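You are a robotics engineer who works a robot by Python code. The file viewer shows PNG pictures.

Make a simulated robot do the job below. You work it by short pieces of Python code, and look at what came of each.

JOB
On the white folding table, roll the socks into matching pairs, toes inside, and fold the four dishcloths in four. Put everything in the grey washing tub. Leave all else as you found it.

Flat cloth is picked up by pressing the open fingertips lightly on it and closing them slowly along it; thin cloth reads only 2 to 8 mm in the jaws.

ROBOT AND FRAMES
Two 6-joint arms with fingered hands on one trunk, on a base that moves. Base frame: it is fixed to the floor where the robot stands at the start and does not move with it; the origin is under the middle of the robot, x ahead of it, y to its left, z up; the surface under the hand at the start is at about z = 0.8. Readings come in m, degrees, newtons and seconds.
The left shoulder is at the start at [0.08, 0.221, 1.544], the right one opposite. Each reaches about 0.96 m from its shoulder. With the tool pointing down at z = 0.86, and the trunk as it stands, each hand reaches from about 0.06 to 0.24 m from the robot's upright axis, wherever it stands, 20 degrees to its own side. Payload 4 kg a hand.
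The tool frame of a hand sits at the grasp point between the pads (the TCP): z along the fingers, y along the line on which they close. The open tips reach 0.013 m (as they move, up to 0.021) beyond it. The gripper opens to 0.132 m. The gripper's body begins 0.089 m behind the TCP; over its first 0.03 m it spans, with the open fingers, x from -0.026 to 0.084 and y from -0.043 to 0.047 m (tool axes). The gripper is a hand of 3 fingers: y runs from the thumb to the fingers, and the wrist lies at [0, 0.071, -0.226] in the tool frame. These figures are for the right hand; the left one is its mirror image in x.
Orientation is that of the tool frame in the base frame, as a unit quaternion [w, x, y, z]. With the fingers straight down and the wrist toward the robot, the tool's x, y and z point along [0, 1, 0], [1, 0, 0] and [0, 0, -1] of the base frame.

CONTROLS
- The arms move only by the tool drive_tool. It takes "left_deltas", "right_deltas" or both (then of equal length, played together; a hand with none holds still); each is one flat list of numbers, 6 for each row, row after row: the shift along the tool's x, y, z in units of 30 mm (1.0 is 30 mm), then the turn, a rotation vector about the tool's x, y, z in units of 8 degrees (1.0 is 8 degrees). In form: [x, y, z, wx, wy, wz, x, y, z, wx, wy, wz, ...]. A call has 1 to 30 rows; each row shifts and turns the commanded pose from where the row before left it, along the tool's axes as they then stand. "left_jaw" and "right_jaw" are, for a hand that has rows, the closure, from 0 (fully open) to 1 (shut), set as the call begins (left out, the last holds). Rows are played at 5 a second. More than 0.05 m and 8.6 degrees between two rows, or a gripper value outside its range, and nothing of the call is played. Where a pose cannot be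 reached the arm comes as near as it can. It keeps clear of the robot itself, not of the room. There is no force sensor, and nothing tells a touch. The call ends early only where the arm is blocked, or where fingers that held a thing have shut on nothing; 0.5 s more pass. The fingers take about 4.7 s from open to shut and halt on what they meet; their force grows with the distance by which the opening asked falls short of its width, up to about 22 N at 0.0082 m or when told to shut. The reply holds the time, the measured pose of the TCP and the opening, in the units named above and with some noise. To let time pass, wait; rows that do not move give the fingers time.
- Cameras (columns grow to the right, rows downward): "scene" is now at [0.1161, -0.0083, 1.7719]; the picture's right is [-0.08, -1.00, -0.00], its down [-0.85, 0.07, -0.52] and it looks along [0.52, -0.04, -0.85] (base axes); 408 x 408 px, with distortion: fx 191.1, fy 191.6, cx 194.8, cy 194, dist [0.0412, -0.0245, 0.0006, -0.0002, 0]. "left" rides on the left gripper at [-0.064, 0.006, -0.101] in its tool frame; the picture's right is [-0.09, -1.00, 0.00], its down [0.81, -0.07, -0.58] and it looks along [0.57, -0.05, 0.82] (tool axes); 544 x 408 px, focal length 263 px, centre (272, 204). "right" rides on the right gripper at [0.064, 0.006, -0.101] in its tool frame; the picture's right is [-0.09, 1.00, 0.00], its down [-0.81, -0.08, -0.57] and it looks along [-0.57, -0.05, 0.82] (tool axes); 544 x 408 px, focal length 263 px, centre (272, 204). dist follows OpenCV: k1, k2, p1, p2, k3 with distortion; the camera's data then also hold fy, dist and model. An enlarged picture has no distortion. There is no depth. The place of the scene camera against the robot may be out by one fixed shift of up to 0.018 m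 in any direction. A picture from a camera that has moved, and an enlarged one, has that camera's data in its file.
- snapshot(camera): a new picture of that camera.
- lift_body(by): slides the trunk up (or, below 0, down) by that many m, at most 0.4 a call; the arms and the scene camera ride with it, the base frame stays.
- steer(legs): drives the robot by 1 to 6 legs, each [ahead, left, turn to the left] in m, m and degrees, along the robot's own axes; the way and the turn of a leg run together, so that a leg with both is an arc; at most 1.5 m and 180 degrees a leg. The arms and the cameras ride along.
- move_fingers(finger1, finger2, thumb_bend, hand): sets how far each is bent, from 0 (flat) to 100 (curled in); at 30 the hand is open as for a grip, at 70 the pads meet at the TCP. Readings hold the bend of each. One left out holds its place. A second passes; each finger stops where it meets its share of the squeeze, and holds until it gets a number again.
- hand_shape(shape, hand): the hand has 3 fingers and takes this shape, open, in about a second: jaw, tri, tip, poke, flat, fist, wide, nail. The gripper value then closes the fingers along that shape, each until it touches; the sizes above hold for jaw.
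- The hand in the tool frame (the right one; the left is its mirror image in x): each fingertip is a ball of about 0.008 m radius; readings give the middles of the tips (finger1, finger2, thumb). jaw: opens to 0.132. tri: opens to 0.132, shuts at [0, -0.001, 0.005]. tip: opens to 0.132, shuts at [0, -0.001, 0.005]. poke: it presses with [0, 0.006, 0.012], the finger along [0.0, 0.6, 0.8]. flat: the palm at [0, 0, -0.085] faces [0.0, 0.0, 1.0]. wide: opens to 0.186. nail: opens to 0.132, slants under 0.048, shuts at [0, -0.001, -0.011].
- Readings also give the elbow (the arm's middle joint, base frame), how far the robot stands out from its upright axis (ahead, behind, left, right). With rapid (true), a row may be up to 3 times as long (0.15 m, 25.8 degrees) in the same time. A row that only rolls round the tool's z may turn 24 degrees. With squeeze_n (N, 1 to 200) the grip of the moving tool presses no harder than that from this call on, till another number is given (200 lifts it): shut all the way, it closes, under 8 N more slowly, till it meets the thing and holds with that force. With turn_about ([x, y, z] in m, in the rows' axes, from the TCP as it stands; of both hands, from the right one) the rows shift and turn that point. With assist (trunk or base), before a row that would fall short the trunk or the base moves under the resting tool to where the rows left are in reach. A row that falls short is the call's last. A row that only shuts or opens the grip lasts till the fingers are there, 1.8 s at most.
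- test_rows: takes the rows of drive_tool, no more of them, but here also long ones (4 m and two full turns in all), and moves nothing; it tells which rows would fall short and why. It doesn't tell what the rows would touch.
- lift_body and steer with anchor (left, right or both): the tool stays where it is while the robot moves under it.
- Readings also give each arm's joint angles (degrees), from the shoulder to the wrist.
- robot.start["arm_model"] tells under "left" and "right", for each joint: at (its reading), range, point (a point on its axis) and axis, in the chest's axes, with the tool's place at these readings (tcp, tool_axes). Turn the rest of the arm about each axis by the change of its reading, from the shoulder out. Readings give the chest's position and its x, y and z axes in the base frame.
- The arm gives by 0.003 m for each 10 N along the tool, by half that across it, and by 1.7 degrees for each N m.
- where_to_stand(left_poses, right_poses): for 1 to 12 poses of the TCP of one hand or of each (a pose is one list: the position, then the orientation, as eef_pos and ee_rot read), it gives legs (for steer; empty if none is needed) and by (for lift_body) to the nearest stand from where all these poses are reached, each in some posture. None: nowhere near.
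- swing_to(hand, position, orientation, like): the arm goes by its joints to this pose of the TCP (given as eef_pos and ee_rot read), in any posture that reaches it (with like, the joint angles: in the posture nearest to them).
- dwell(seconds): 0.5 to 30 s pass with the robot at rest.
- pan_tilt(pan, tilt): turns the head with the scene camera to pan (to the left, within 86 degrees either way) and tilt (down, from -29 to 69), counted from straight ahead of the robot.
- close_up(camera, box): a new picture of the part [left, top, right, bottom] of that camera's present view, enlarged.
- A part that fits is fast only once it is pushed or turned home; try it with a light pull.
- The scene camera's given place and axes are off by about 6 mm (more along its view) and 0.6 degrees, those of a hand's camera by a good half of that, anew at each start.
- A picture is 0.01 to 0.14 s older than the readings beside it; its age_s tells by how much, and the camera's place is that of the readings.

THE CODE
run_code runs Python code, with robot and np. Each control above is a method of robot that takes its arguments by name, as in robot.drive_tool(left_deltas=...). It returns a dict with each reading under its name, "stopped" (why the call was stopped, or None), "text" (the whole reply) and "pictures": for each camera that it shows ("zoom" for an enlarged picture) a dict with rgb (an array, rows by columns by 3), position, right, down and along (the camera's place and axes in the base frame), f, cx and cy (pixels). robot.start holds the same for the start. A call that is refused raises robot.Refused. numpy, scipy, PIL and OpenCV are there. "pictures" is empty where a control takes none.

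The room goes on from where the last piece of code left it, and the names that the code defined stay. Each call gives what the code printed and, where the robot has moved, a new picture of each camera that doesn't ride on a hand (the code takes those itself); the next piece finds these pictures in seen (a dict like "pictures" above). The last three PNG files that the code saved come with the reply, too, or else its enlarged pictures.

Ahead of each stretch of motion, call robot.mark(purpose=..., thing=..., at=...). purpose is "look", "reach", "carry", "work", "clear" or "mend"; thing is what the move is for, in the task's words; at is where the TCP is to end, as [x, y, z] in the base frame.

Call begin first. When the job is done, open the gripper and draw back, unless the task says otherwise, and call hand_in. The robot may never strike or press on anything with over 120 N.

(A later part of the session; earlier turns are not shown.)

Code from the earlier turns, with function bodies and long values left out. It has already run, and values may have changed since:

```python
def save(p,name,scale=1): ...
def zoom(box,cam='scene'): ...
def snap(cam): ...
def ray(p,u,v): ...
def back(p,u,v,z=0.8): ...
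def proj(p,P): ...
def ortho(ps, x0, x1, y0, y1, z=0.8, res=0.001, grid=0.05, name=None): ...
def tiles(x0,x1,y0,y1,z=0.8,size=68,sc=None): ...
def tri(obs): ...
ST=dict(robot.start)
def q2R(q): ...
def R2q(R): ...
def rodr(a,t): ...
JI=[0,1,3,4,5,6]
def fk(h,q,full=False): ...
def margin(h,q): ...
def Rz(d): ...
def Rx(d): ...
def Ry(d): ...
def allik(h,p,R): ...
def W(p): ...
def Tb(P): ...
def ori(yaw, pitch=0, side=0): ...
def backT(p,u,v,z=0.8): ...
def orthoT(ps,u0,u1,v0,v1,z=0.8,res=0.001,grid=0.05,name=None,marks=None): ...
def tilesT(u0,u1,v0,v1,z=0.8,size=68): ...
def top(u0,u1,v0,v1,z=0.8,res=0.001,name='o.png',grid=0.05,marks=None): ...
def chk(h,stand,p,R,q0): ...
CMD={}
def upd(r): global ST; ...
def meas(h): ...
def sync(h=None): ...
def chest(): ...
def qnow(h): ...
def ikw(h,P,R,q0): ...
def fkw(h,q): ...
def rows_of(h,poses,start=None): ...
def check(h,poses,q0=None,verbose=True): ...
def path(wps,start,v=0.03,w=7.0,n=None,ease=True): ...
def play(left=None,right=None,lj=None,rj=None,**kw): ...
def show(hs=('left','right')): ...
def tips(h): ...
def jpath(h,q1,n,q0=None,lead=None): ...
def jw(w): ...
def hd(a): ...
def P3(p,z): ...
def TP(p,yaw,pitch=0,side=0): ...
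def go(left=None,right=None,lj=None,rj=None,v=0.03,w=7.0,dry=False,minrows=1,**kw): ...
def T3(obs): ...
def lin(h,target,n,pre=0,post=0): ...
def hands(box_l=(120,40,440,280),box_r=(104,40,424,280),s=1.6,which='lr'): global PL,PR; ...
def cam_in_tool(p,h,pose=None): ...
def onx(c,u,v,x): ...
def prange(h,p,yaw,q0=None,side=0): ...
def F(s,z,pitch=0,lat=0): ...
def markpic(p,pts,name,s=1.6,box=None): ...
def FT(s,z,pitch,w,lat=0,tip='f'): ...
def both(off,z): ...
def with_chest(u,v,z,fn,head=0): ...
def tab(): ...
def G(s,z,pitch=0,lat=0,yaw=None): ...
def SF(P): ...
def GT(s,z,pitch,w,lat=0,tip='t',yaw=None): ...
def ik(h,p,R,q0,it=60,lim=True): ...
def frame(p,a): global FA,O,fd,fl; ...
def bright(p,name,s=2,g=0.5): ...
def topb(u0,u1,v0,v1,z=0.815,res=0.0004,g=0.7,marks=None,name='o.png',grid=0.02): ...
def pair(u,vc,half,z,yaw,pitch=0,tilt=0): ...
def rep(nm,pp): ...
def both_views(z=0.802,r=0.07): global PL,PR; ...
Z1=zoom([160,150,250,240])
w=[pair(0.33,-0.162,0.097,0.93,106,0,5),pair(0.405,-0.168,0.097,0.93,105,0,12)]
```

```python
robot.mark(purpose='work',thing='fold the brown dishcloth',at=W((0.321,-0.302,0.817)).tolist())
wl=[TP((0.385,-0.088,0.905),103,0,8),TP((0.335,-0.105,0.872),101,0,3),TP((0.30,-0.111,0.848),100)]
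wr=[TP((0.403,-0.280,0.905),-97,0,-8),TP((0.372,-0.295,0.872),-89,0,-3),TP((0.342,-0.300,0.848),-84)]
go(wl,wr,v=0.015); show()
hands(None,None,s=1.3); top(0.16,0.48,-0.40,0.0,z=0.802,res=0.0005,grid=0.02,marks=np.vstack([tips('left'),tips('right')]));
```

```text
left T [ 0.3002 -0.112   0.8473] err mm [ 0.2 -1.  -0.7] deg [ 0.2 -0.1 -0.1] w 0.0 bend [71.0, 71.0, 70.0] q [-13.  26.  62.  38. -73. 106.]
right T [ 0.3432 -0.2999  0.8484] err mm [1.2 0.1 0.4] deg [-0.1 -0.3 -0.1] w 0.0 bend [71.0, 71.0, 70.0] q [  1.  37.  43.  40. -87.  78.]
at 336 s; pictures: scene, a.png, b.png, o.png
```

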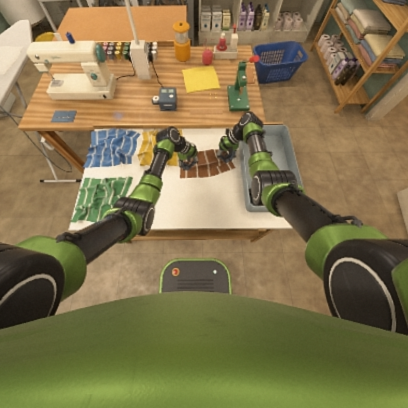

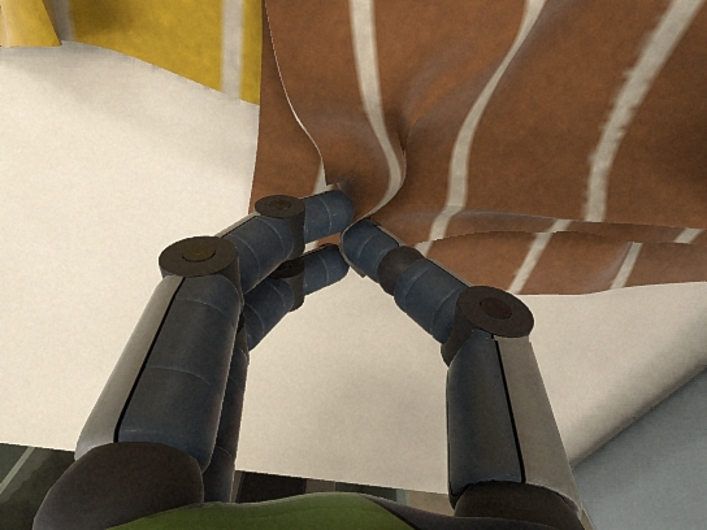

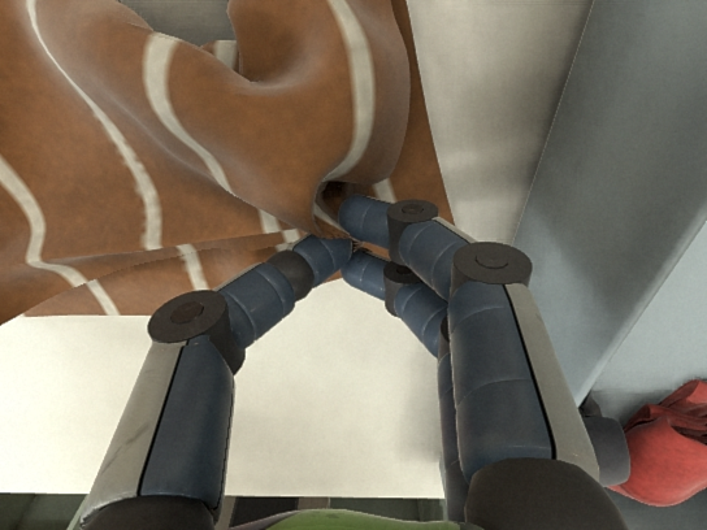

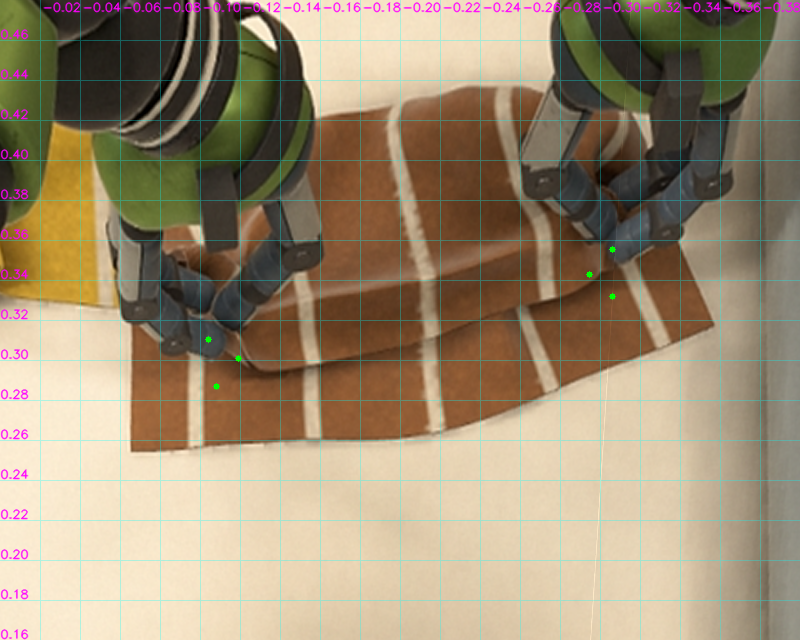

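```python
show()
```

```text
left T [ 0.3002 -0.112   0.8473] err mm [ 0.2 -1.  -0.7] deg [ 0.2 -0.1 -0.1] w 0.0 bend [71.0, 71.0, 70.0] q [-13.  26.  62.  38. -73. 106.]
right T [ 0.3432 -0.2999  0.8484] err mm [1.2 0.1 0.4] deg [-0.1 -0.3 -0.1] w 0.0 bend [71.0, 71.0, 70.0] q [  1.  37.  43.  40. -87.  78.]
at 336 s; pictures: none, as the robot has not moved
```

```python
o,ps=top(0.0,0.6,-0.66,0.46,z=0.802,res=0.001,name='o.png')
hands(None,None,1.6)
```

```text
at 344 s; pictures: o.png, a.png, b.png
```

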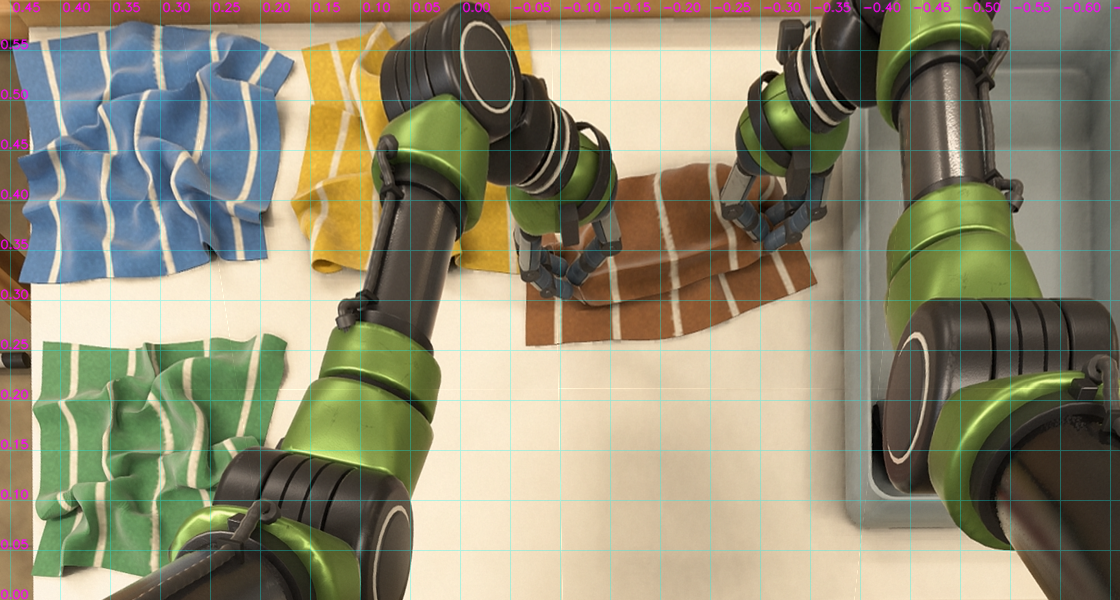

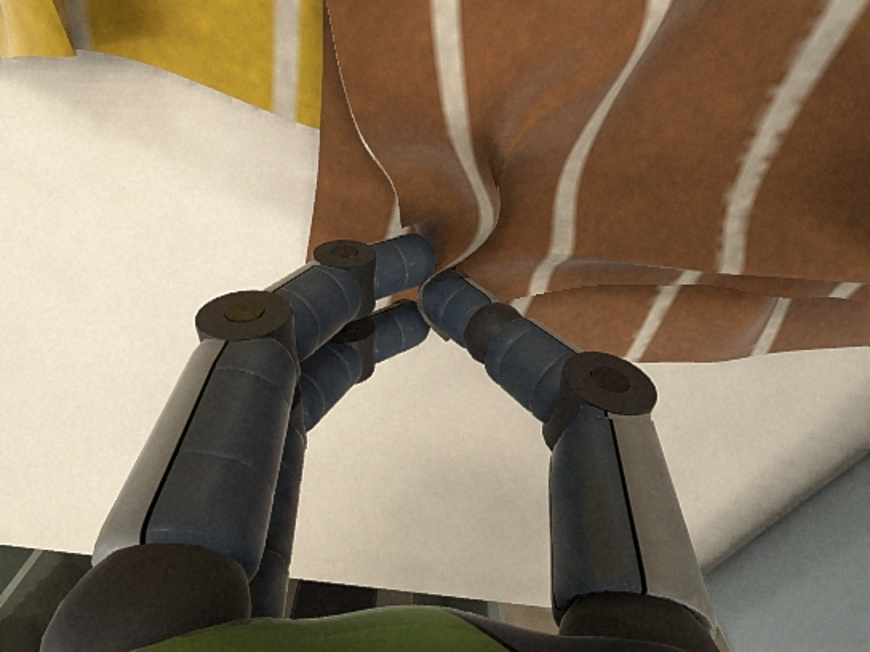

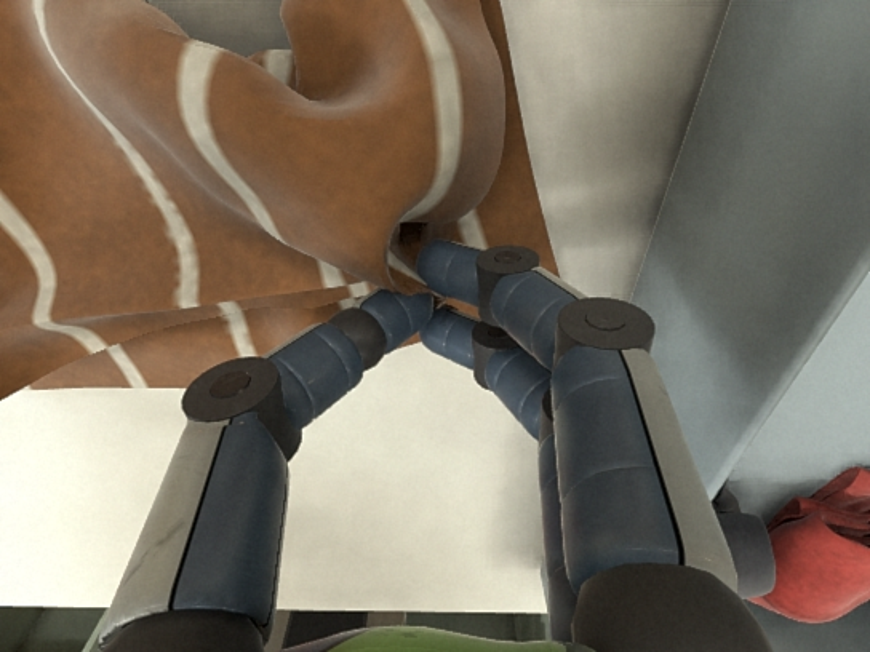

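```python
robot.mark(purpose='work',thing='fold the brown dishcloth',at=W((0.277,-0.113,0.8165)).tolist())
L1=TP((0.279,-0.113,0.826),100); R1=TP((0.323,-0.302,0.826),-84)
L2=TP((0.277,-0.113,0.8165),100); R2=TP((0.321,-0.302,0.8165),-84)
go([L1,L2],[R1,R2],v=0.012)
show()
o,ps=top(0.1,0.55,-0.42,0.1,z=0.802,res=0.0006,name='o.png')
hands(None,None,1.6)
```

```text
left T [ 0.277  -0.1139  0.8172] err mm [-0.  -0.9  0.7] deg [ 0.2 -0.2 -0.1] w 0.0 bend [71.0, 71.0, 70.0] q [-14.  22.  62.  39. -70. 104.]
right T [ 0.3219 -0.3018  0.8189] err mm [0.9 0.2 2.4] deg [-0.1 -0.2 -0.1] w 0.0 bend [71.0, 71.0, 70.0] q [  1.  34.  43.  40. -84.  76.]
at 345 s; pictures: scene, o.png, a.png, b.png
```

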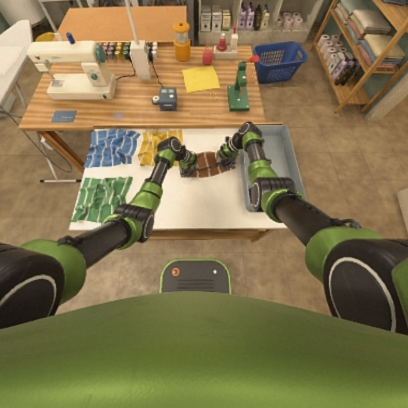

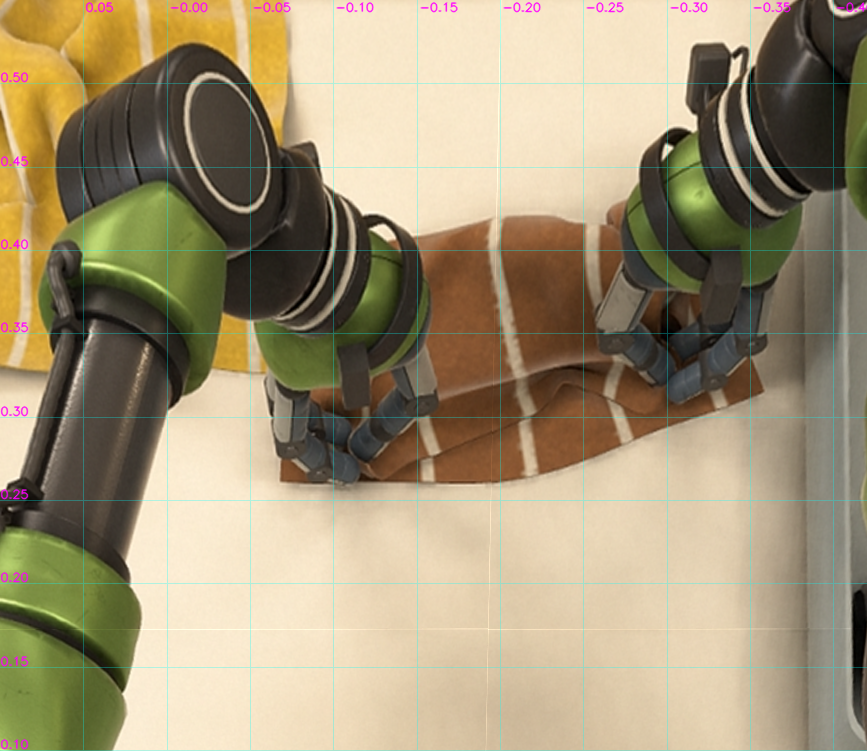

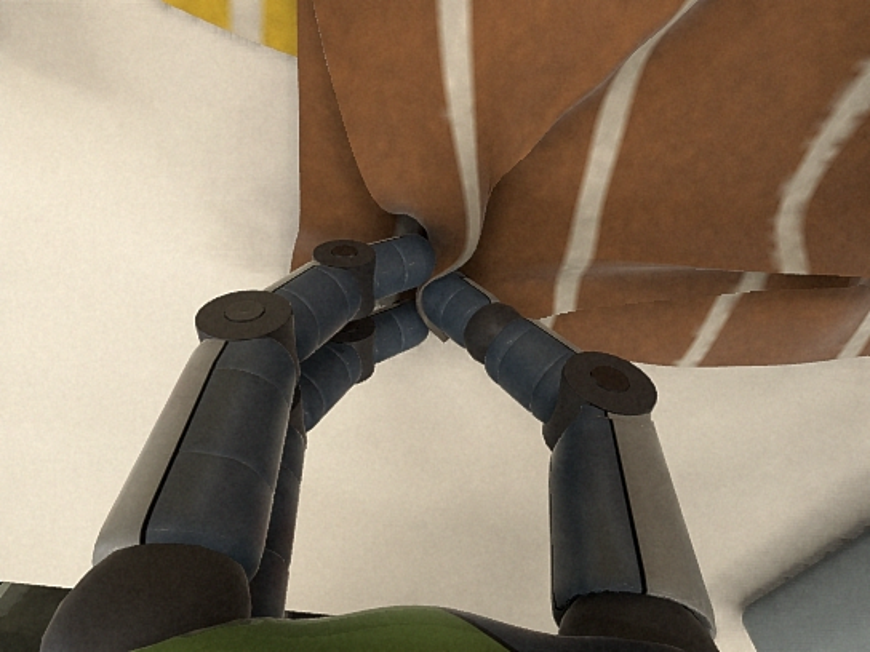

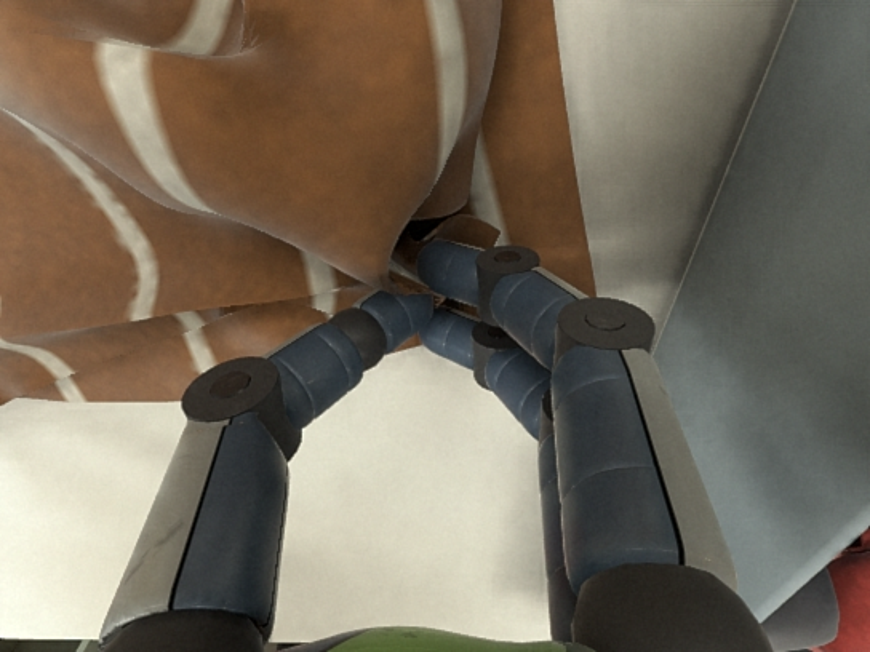

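```python
robot.mark(purpose='work',thing='fold the brown dishcloth',at=W((0.15,-0.045,0.8155)).tolist())
L1=TP((0.265,-0.110,0.8153),100); R1=TP((0.305,-0.300,0.8165),-85)
L2=TP((0.15,-0.045,0.8153),92); R2=TP((0.15,-0.241,0.8165),-94)
go([L1,L2],[R1,R2],v=0.014)
show()
o,ps=top(0.0,0.45,-0.42,0.1,z=0.802,res=0.0006,name='o.png')
hands(None,None,1.6)
```

```text
left T [ 0.1511 -0.0469  0.8167] err mm [ 1.1 -1.9  1.4] deg [ 0.2 -0.2 -0.1] w 0.0 bend [71.0, 71.0, 70.0] q [ -8.   1.  90.  40. -84.  98.]
right T [ 0.1499 -0.2414  0.8178] err mm [-0.1 -0.4  1.3] deg [ 0.   0.  -0.4] w 0.0 bend [71.0, 71.0, 70.0] q [ -8.   1.  90.  39. -84.  99.]
at 349 s; pictures: scene, o.png, a.png, b.png
```

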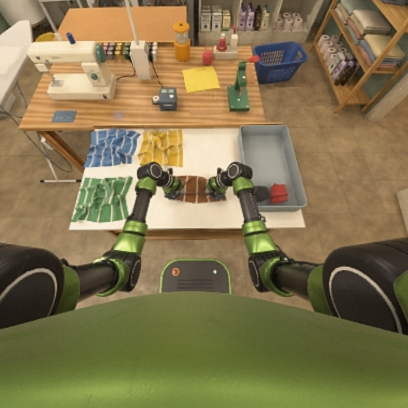

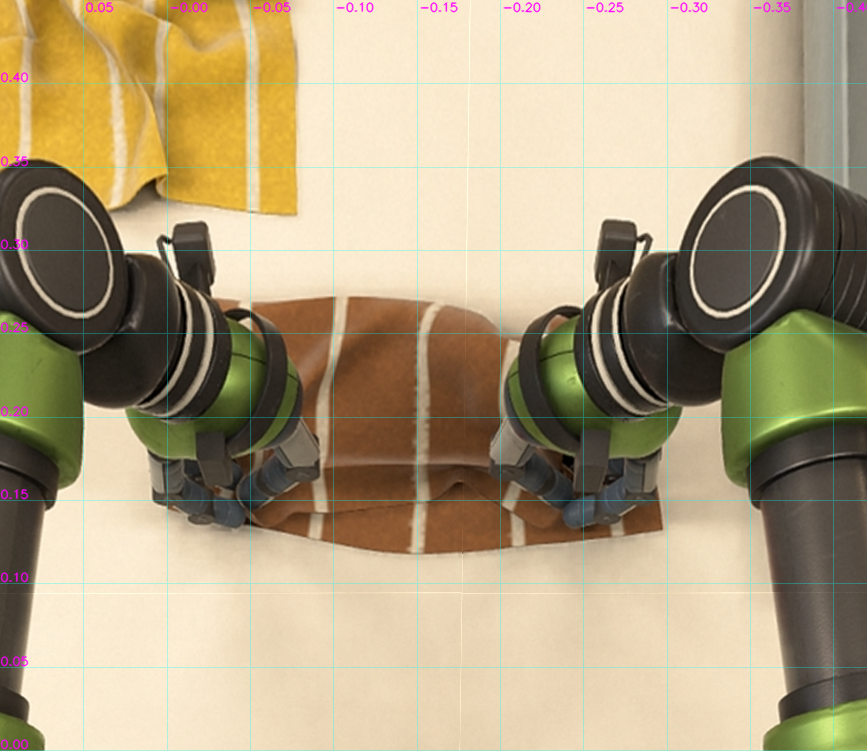

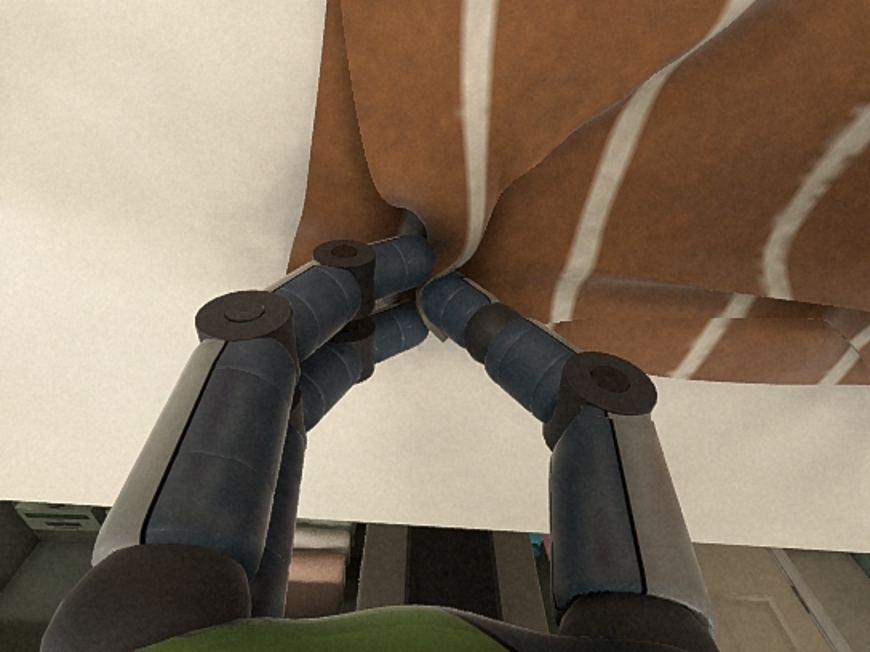

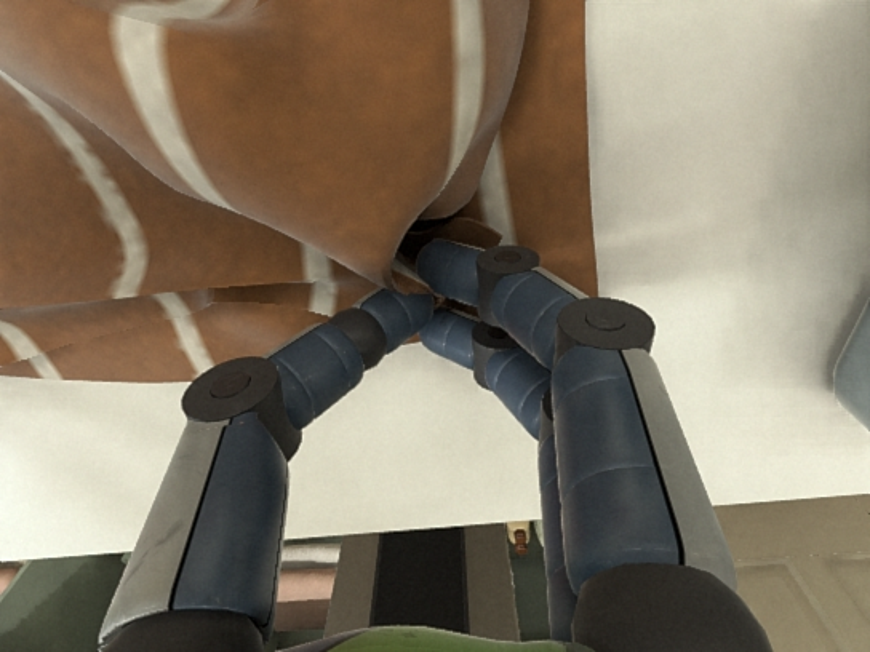

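```python
robot.mark(purpose='work',thing='smooth the fold of the brown dishcloth',at=W((0.15,-0.020,0.8178)).tolist())
L0=TP((0.15,-0.043,0.8176),92); R0=TP((0.15,-0.243,0.8186),-94)
L1=TP((0.15,-0.020,0.8180),92); R1=TP((0.15,-0.266,0.8188),-94)
l=[L0]; r=[R0]
import copy
c=dict(CMD); CMD['left']=L0; CMD['right']=R0
l+=lin('left',L1,6,post=1); r+=lin('right',R1,6,post=1)
CMD.update(c)
play(l,r,jw(0.03),jw(0.03))
show()
o,ps=top(0.0,0.45,-0.42,0.1,z=0.802,res=0.0006,name='o.png')
hands(None,None,1.6)
```

```text
left T [ 0.1498 -0.021   0.8172] err mm [-0.2 -1.  -0.8] deg [ 0.1 -0.  -0.1] w 0.0301 bend [61.0, 61.0, 61.0] q [ -4.   1.  90.  40. -87.  95.]
right T [ 0.1503 -0.2661  0.8192] err mm [ 0.3 -0.1  0.4] deg [ 0.   0.  -0.4] w 0.0295 bend [61.0, 61.0, 61.0] q [ -4.   0.  91.  40. -86.  97.]
at 351 s; pictures: scene, o.png, a.png, b.png
```

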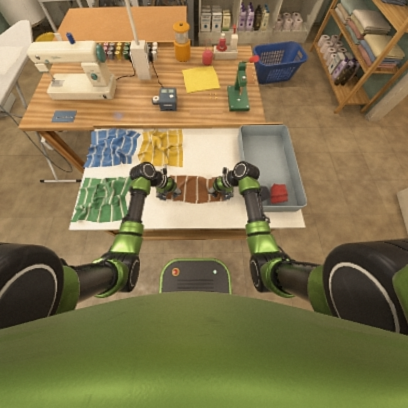

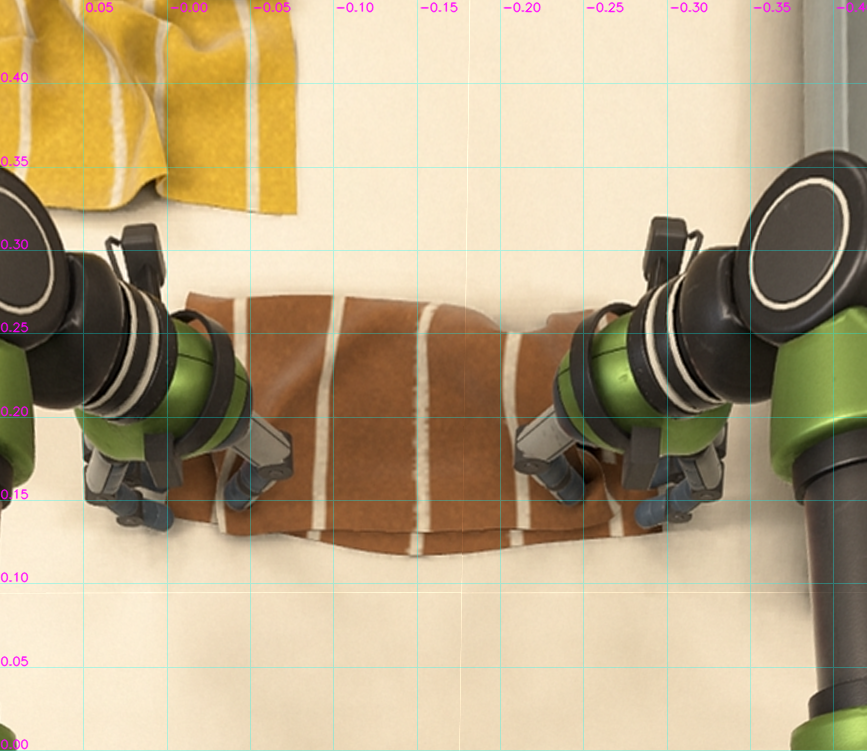

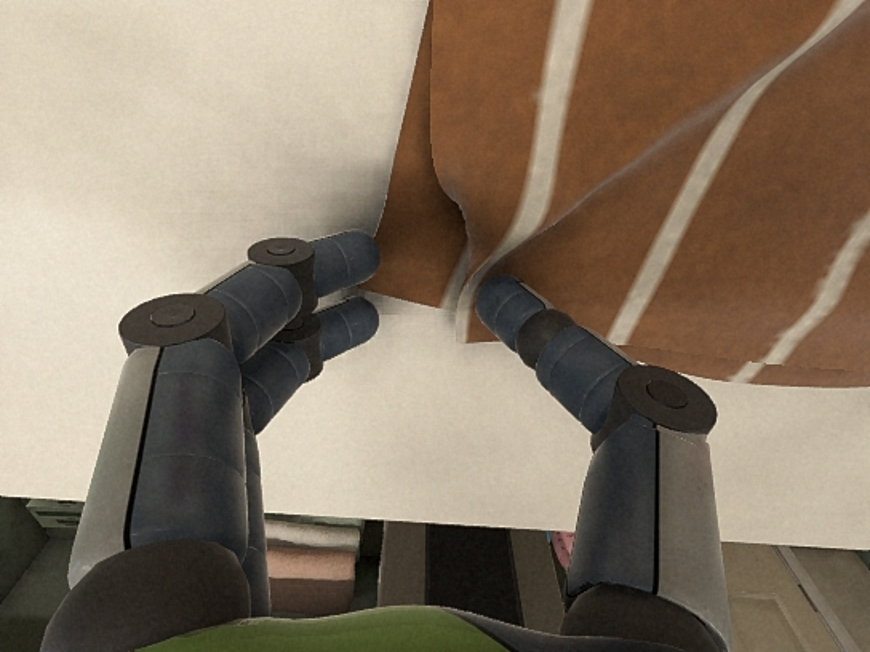

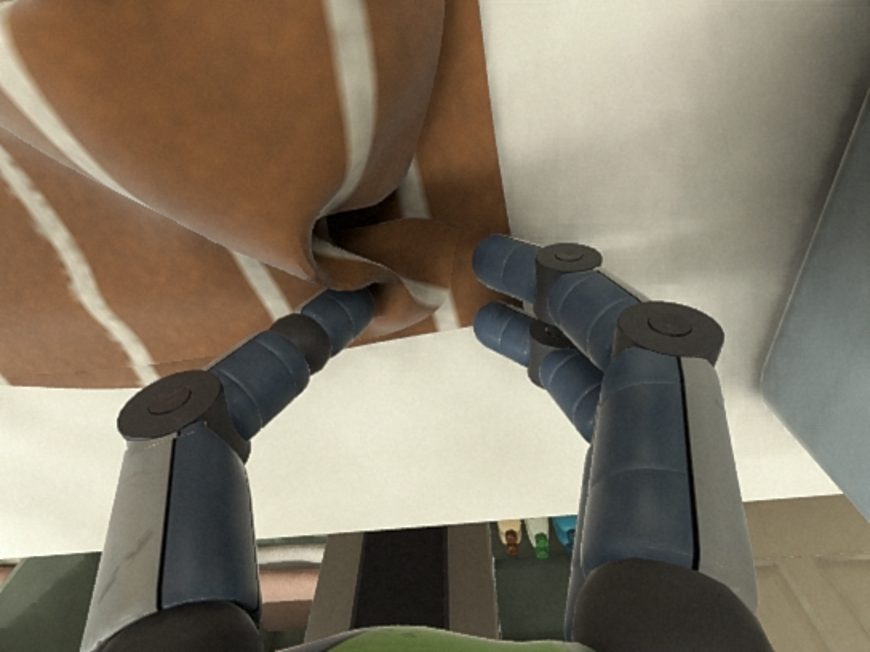

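```python
hands((200,70,400,230),(150,70,350,230),1.4)
```

```text
at 351 s; pictures: a.png, b.png
```

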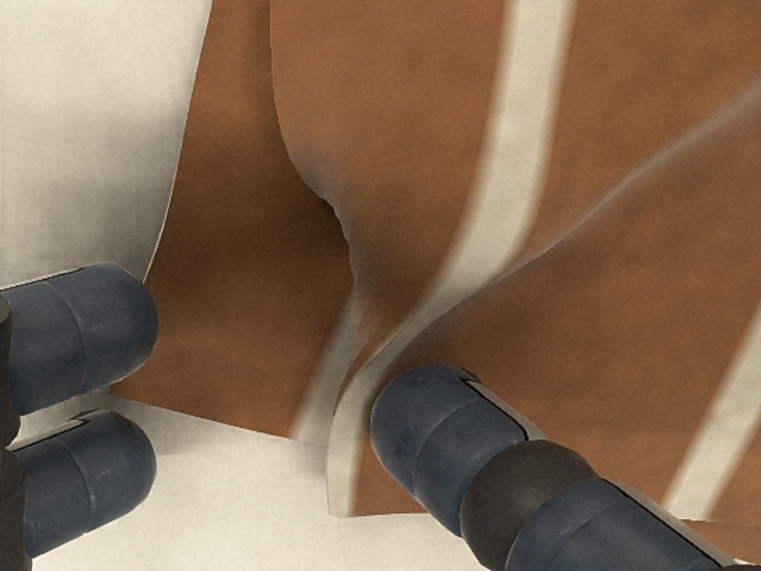

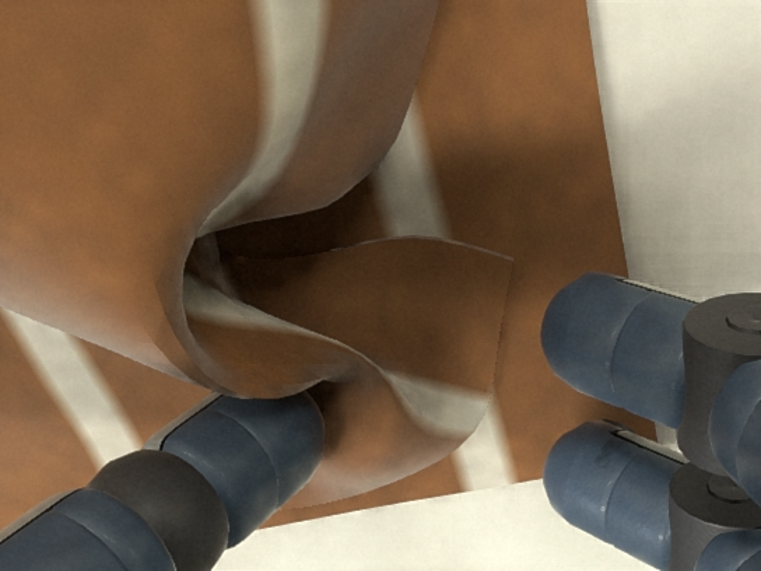

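```python
robot.mark(purpose='clear',thing='brown dishcloth',at=W((0.15,-0.26,0.90)).tolist())
Lw=[TP((0.148,-0.022,0.835),92),TP((0.16,0.0,0.88),95),TP((0.18,0.05,0.93),100)]
Rw=[TP((0.135,-0.268,0.828),-94),TP((0.130,-0.265,0.86),-94),TP((0.14,-0.255,0.93),-94)]
go(Lw,Rw,v=0.025)
show()
o,ps=top(0.05,0.35,-0.36,0.06,z=0.805,res=0.0005,name='o.png')
hands(None,None,1.6)
```

```text
left T [0.1793 0.0491 0.9296] err mm [-0.7 -0.9 -0.4] deg [ 0.1 -0.1  0.1] w 0.0298 bend [61.0, 61.0, 61.0] q [   6.    5.  104.   41. -102.  106.]
right T [ 0.14   -0.2552  0.9305] err mm [-0.  -0.2  0.5] deg [ 0.   0.  -0.4] w 0.0293 bend [61.0, 61.0, 61.0] q [ -6.   0. 110.  40. -99. 110.]
at 353 s; pictures: scene, o.png, a.png, b.png
```

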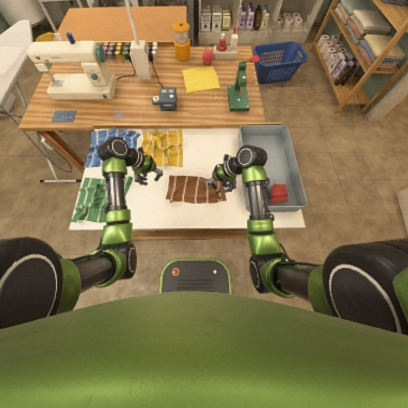

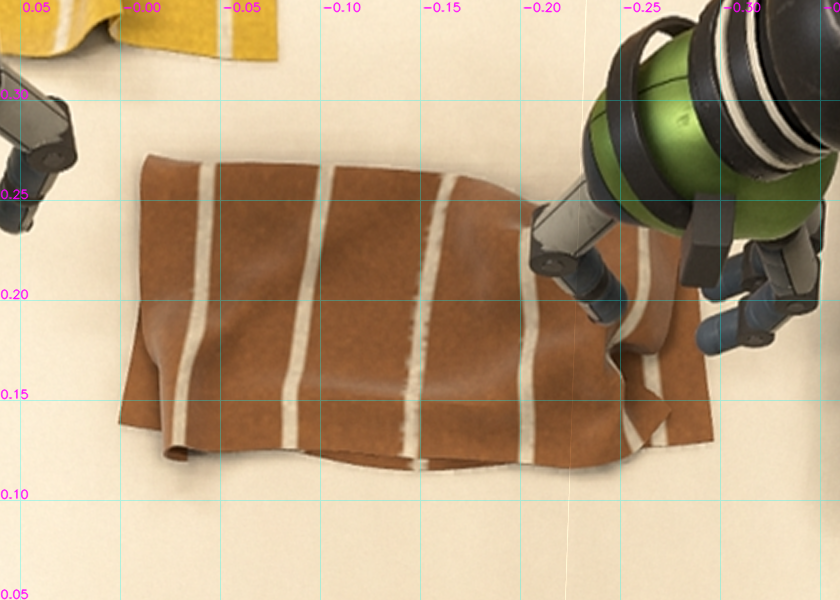

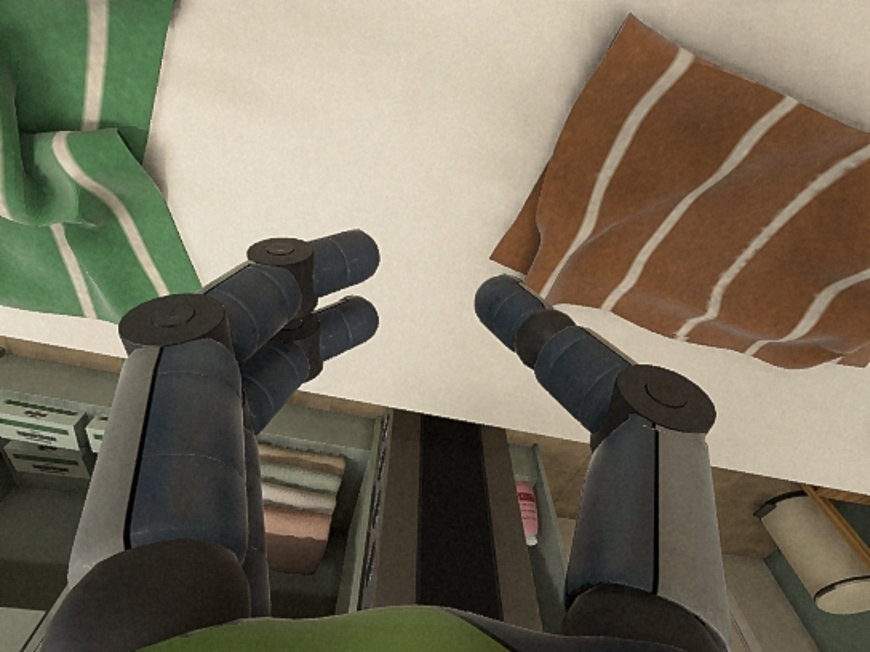

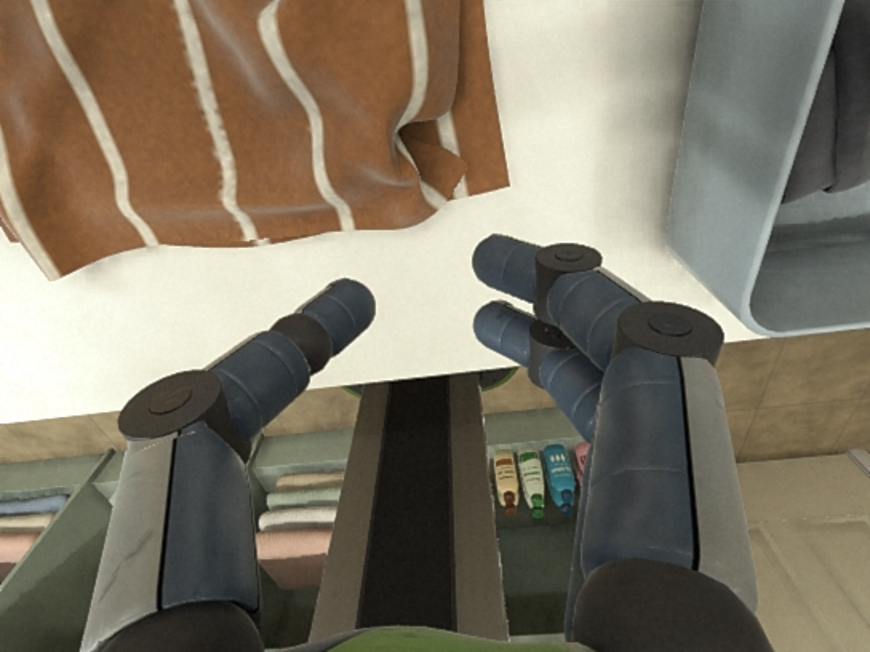

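```python
for h in ('left','right'):
    P,R=meas(h)
    print(h,[k for k in ST if k.startswith(h)])
    break
print(ST['right_fingertips'] if 'right_fingertips' in ST else None)
print(tips('right'))
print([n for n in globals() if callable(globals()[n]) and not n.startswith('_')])
import inspect
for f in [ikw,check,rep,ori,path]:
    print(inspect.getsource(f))
```

```text
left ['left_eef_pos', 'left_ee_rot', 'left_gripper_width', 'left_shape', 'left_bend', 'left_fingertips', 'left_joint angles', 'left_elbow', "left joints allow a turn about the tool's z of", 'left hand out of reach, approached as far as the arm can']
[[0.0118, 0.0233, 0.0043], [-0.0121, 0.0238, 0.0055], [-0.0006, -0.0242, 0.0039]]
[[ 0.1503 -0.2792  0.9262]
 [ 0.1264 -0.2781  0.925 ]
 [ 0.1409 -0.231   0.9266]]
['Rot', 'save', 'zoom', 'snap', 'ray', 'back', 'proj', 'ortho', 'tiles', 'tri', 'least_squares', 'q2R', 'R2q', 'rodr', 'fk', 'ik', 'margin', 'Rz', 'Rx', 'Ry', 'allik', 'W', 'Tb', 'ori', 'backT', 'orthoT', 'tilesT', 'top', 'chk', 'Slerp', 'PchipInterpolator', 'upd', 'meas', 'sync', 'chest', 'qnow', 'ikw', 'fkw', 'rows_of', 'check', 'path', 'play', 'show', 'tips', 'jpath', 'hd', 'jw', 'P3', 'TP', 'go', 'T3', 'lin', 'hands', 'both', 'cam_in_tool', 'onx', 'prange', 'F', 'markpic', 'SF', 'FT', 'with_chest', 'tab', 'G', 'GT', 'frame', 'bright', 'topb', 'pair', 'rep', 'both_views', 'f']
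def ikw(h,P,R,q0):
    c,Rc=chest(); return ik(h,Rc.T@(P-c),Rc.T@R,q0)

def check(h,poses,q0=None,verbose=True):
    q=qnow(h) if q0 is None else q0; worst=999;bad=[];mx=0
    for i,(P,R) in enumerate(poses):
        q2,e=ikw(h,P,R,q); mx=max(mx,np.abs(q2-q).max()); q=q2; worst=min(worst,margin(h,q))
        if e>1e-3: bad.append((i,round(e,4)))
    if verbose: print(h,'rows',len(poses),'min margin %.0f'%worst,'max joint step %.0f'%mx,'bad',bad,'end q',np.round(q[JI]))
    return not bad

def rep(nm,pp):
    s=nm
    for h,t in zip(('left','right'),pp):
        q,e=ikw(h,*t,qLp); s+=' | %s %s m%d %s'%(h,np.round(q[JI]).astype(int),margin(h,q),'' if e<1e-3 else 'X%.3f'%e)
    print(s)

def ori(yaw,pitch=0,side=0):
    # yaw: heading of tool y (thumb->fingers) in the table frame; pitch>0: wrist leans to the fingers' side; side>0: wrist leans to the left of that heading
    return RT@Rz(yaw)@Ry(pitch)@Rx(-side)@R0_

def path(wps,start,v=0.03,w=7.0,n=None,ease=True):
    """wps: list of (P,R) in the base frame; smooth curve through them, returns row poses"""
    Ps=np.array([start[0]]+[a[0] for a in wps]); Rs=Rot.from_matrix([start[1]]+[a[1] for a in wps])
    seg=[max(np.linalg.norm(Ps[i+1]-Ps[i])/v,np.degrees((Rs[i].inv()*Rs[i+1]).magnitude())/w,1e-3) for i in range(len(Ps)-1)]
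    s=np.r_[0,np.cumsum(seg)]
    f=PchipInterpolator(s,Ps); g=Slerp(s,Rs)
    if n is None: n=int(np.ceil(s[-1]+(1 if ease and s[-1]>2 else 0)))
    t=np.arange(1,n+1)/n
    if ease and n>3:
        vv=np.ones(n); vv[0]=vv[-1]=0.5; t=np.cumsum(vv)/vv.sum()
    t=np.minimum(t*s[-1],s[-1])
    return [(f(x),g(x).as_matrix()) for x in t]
at 353 s; pictures: none, as the robot has not moved
```

```python
q0=qnow('right')
def rr(t,h='right',q=None):
    q,e=ikw(h,*t,qnow(h) if q is None else q); return '%s m%d %s'%(np.round(q[JI]).astype(int),margin(h,q),'' if e<1e-3 else 'X%.3f'%e)
for yaw in (-150,-165,-175,-180):
  for (u,z,p) in [(0.48,1.03,20),(0.48,0.96,20),(0.48,0.95,35),(0.44,0.90,40),(0.39,0.835,40),(0.39,0.835,50),(0.34,0.95,20),(0.30,0.90,30),(0.25,0.835,35),(0.25,0.85,35)]:
    print(yaw,u,z,p,rr(TP((u,-0.505,z),yaw,p)))
print([ (j['range']) for j in robot.start['arm_model']['right']['joints']] if 'joints' in robot.start['arm_model']['right'] else robot.start['arm_model']['right'].keys())
```

```text
-150 0.48 1.03 20 [ 20  44  53  49 -61 120] m51 
-150 0.48 0.96 20 [ 20  46  38  56 -53 107] m36 
-150 0.48 0.95 35 [ 23  42  38  79 -52  88] m35 
-150 0.44 0.9 40 [ 26  35  37  90 -54  75] m34 
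-150 0.39 0.835 40 [ 28  32  30  96 -57  64] m28 
-150 0.39 0.835 50 [ 30  41   7 112 -67  43] m5 X0.009
-150 0.34 0.95 20 [ 25  19  81  51 -67 119] m47 
-150 0.3 0.9 30 [ 31  11  80  67 -63 102] m51 
-150 0.25 0.835 35 [ 36   6  73  79 -64  85] m50 
-150 0.25 0.85 35 [ 36   5  77  77 -65  88] m50 
-165 0.48 1.03 20 [ 17  39  63  36 -52 139] m33 
-165 0.48 0.96 20 [ 17  39  51  43 -43 129] m43 
-165 0.48 0.95 35 [ 20  32  54  69 -36 105] m51 
-165 0.44 0.9 40 [ 22  26  53  88 -36  85] m51 
-165 0.39 0.835 40 [ 24  21  49  99 -39  71] m46 
-165 0.39 0.835 50 [ 25  23  39 119 -48  51] m37 
-165 0.34 0.95 20 [ 22  15  88  39 -56 135] m37 
-165 0.3 0.9 30 [ 27   5  87  59 -47 114] m57 
-165 0.25 0.835 35 [ 32  -1  81  79 -46  91] m65 
-165 0.25 0.85 35 [ 32  -1  84  76 -46  94] m62 
-175 0.48 1.03 20 [ 15  37  66  24 -48 153] m18 
-175 0.48 0.96 20 [ 15  37  55  29 -37 146] m26 
-175 0.48 0.95 35 [ 17  29  59  57 -25 120] m51 
-175 0.44 0.9 40 [ 18  22  59  85 -23  91] m57 
-175 0.39 0.835 40 [ 20  17  55 104 -26  70] m52 
-175 0.39 0.835 50 [ 21  18  47 130 -36  44] m33 
-175 0.34 0.95 20 [ 20  13  90  28 -50 148] m24 
-175 0.3 0.9 30 [ 23   3  91  49 -36 127] m45 
-175 0.25 0.835 35 [ 28  -4  84  77 -32  96] m62 
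-175 0.25 0.85 35 [ 28  -5  88  73 -33 100] m59 
-180 0.48 1.03 20 [ 14  36  68  17 -46 161] m10 
-180 0.48 0.96 20 [ 14  36  57  21 -35 155] m16 
-180 0.48 0.95 35 [ 15  28  61  46 -20 132] m39 
-180 0.44 0.9 40 [ 17  21  61  82 -16  95] m58 
-180 0.39 0.835 40 [ 18  16  57 110 -19  66] m54 
-180 0.39 0.835 50 [ 19  16  50 140 -30  36] m24 
-180 0.34 0.95 20 [ 18  12  91  22 -47 156] m16 
-180 0.3 0.9 30 [ 21   2  92  41 -32 136] m35 
-180 0.25 0.835 35 [ 25  -5  86  75 -25 100] m60 
-180 0.25 0.85 35 [ 25  -6  89  70 -26 105] m58 
dict_keys(['at', 'range', 'point', 'axis', 'slides', 'tcp', 'tool_axes'])
at 353 s; pictures: none, as the robot has not moved
```

```python
robot.mark(purpose='reach',thing='brown dishcloth',at=W((0.19,-0.15,0.8158)).tolist())
go(None,[TP((0.178,-0.175,0.885),-93),TP((0.19,-0.151,0.84),-93),TP((0.19,-0.15,0.826),-93)],rj=jw(0.062),v=0.026)
play(None,lin('right',TP((0.19,-0.15,0.8155),-93),2,post=1))
show(('right',)); print(ST['right_fingertips'])
hands(None,None,1.6,'r')
```

```text
right T [ 0.19   -0.1493  0.8163] err mm [-0.   0.7  0.8] deg [-0.1 -0.1  0.2] w 0.0612 bend [51.0, 52.0, 51.0] q [-19.  10.  78.  38. -75. 106.]
[[0.0122, 0.0392, 0.0055], [-0.0123, 0.0381, 0.0068], [-0.0001, -0.0404, 0.0036]]
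at 356 s; pictures: scene, b.png
```

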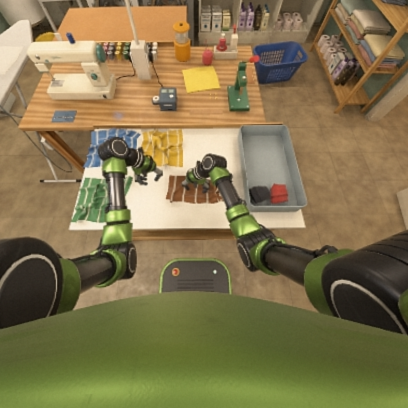

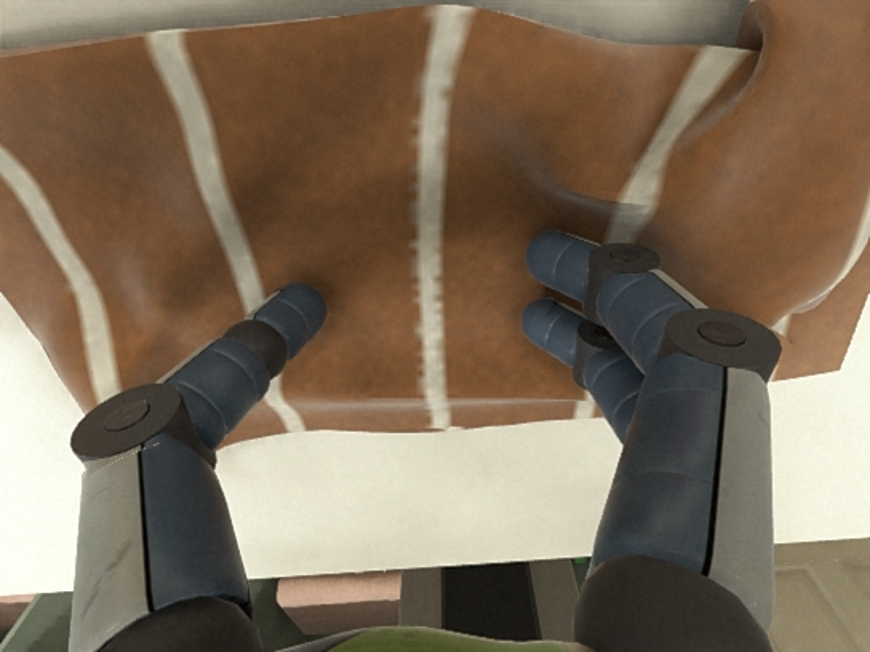

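```python
robot.mark(purpose='work',thing='fold the brown dishcloth a second time',at=W((0.19,-0.15,0.88)).tolist())
play(None,lin('right',TP((0.19,-0.15,0.8143),-93,-1.2),1,post=1))
show(('right',))
play(None,[CMD['right']]*13,rj=1)
show(('right',))
hands(None,None,1.6,'r')
o,ps=top(0.05,0.35,-0.36,0.06,z=0.805,res=0.0005,name='o.png')
```

```text
right T [ 0.1898 -0.1494  0.8161] err mm [-0.2  0.6  1.8] deg [ 0.2 -0.1 -0.2] w 0.0614 bend [51.0, 52.0, 51.0] q [-19.  11.  78.  37. -75. 107.]
right T [ 0.1897 -0.1498  0.8165] err mm [-0.3  0.2  2.2] deg [ 0.2 -0.1 -0.3] w 0.0 bend [71.0, 72.0, 69.0] q [-19.  11.  78.  37. -76. 107.]
at 362 s; pictures: scene, b.png, o.png
```

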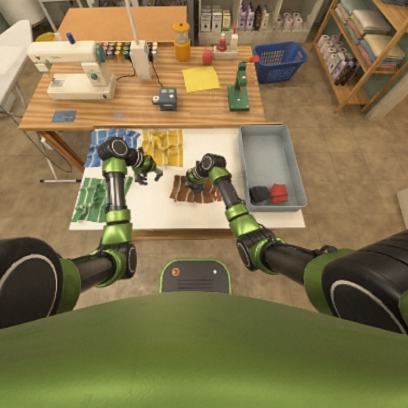

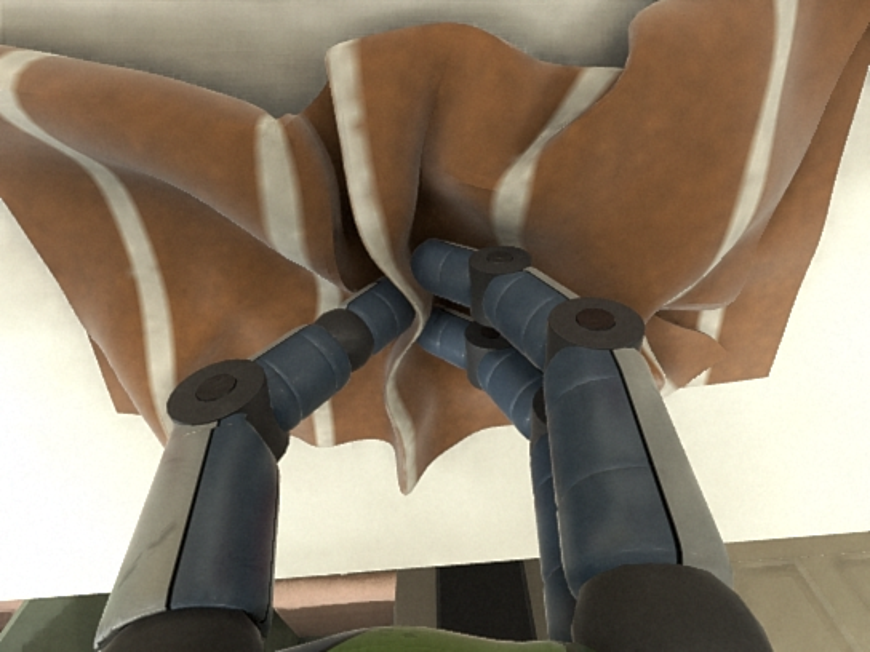

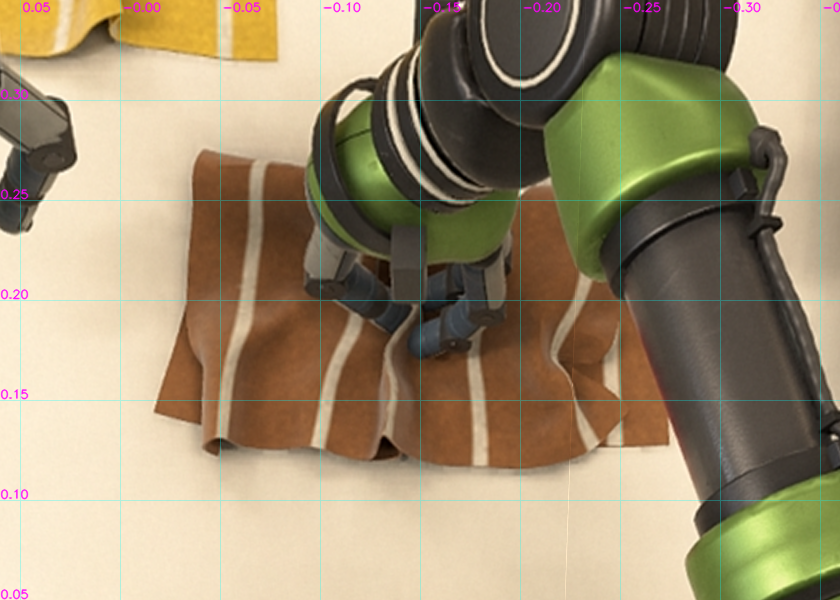

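```python
robot.mark(purpose='work',thing='fold the brown dishcloth a second time',at=W((0.19,-0.15,0.96)).tolist())
go(None,[TP((0.19,-0.15,0.86),-93),TP((0.19,-0.15,0.96),-93)],v=0.018)
show(('right',))
hands(None,None,1.6,'lr')
p=snap('scene'); save(zoom((150,140,260,220),'scene'),'o.png',1.6)
```

```text
right T [ 0.1898 -0.1498  0.961 ] err mm [-0.2  0.2  1. ] deg [-0.  -0.2 -0.2] w 0.0 bend [72.0, 72.0, 69.0] q [-19.  12. 100.  37. -94. 120.]
at 366 s; pictures: scene, a.png, b.png, o.png
```

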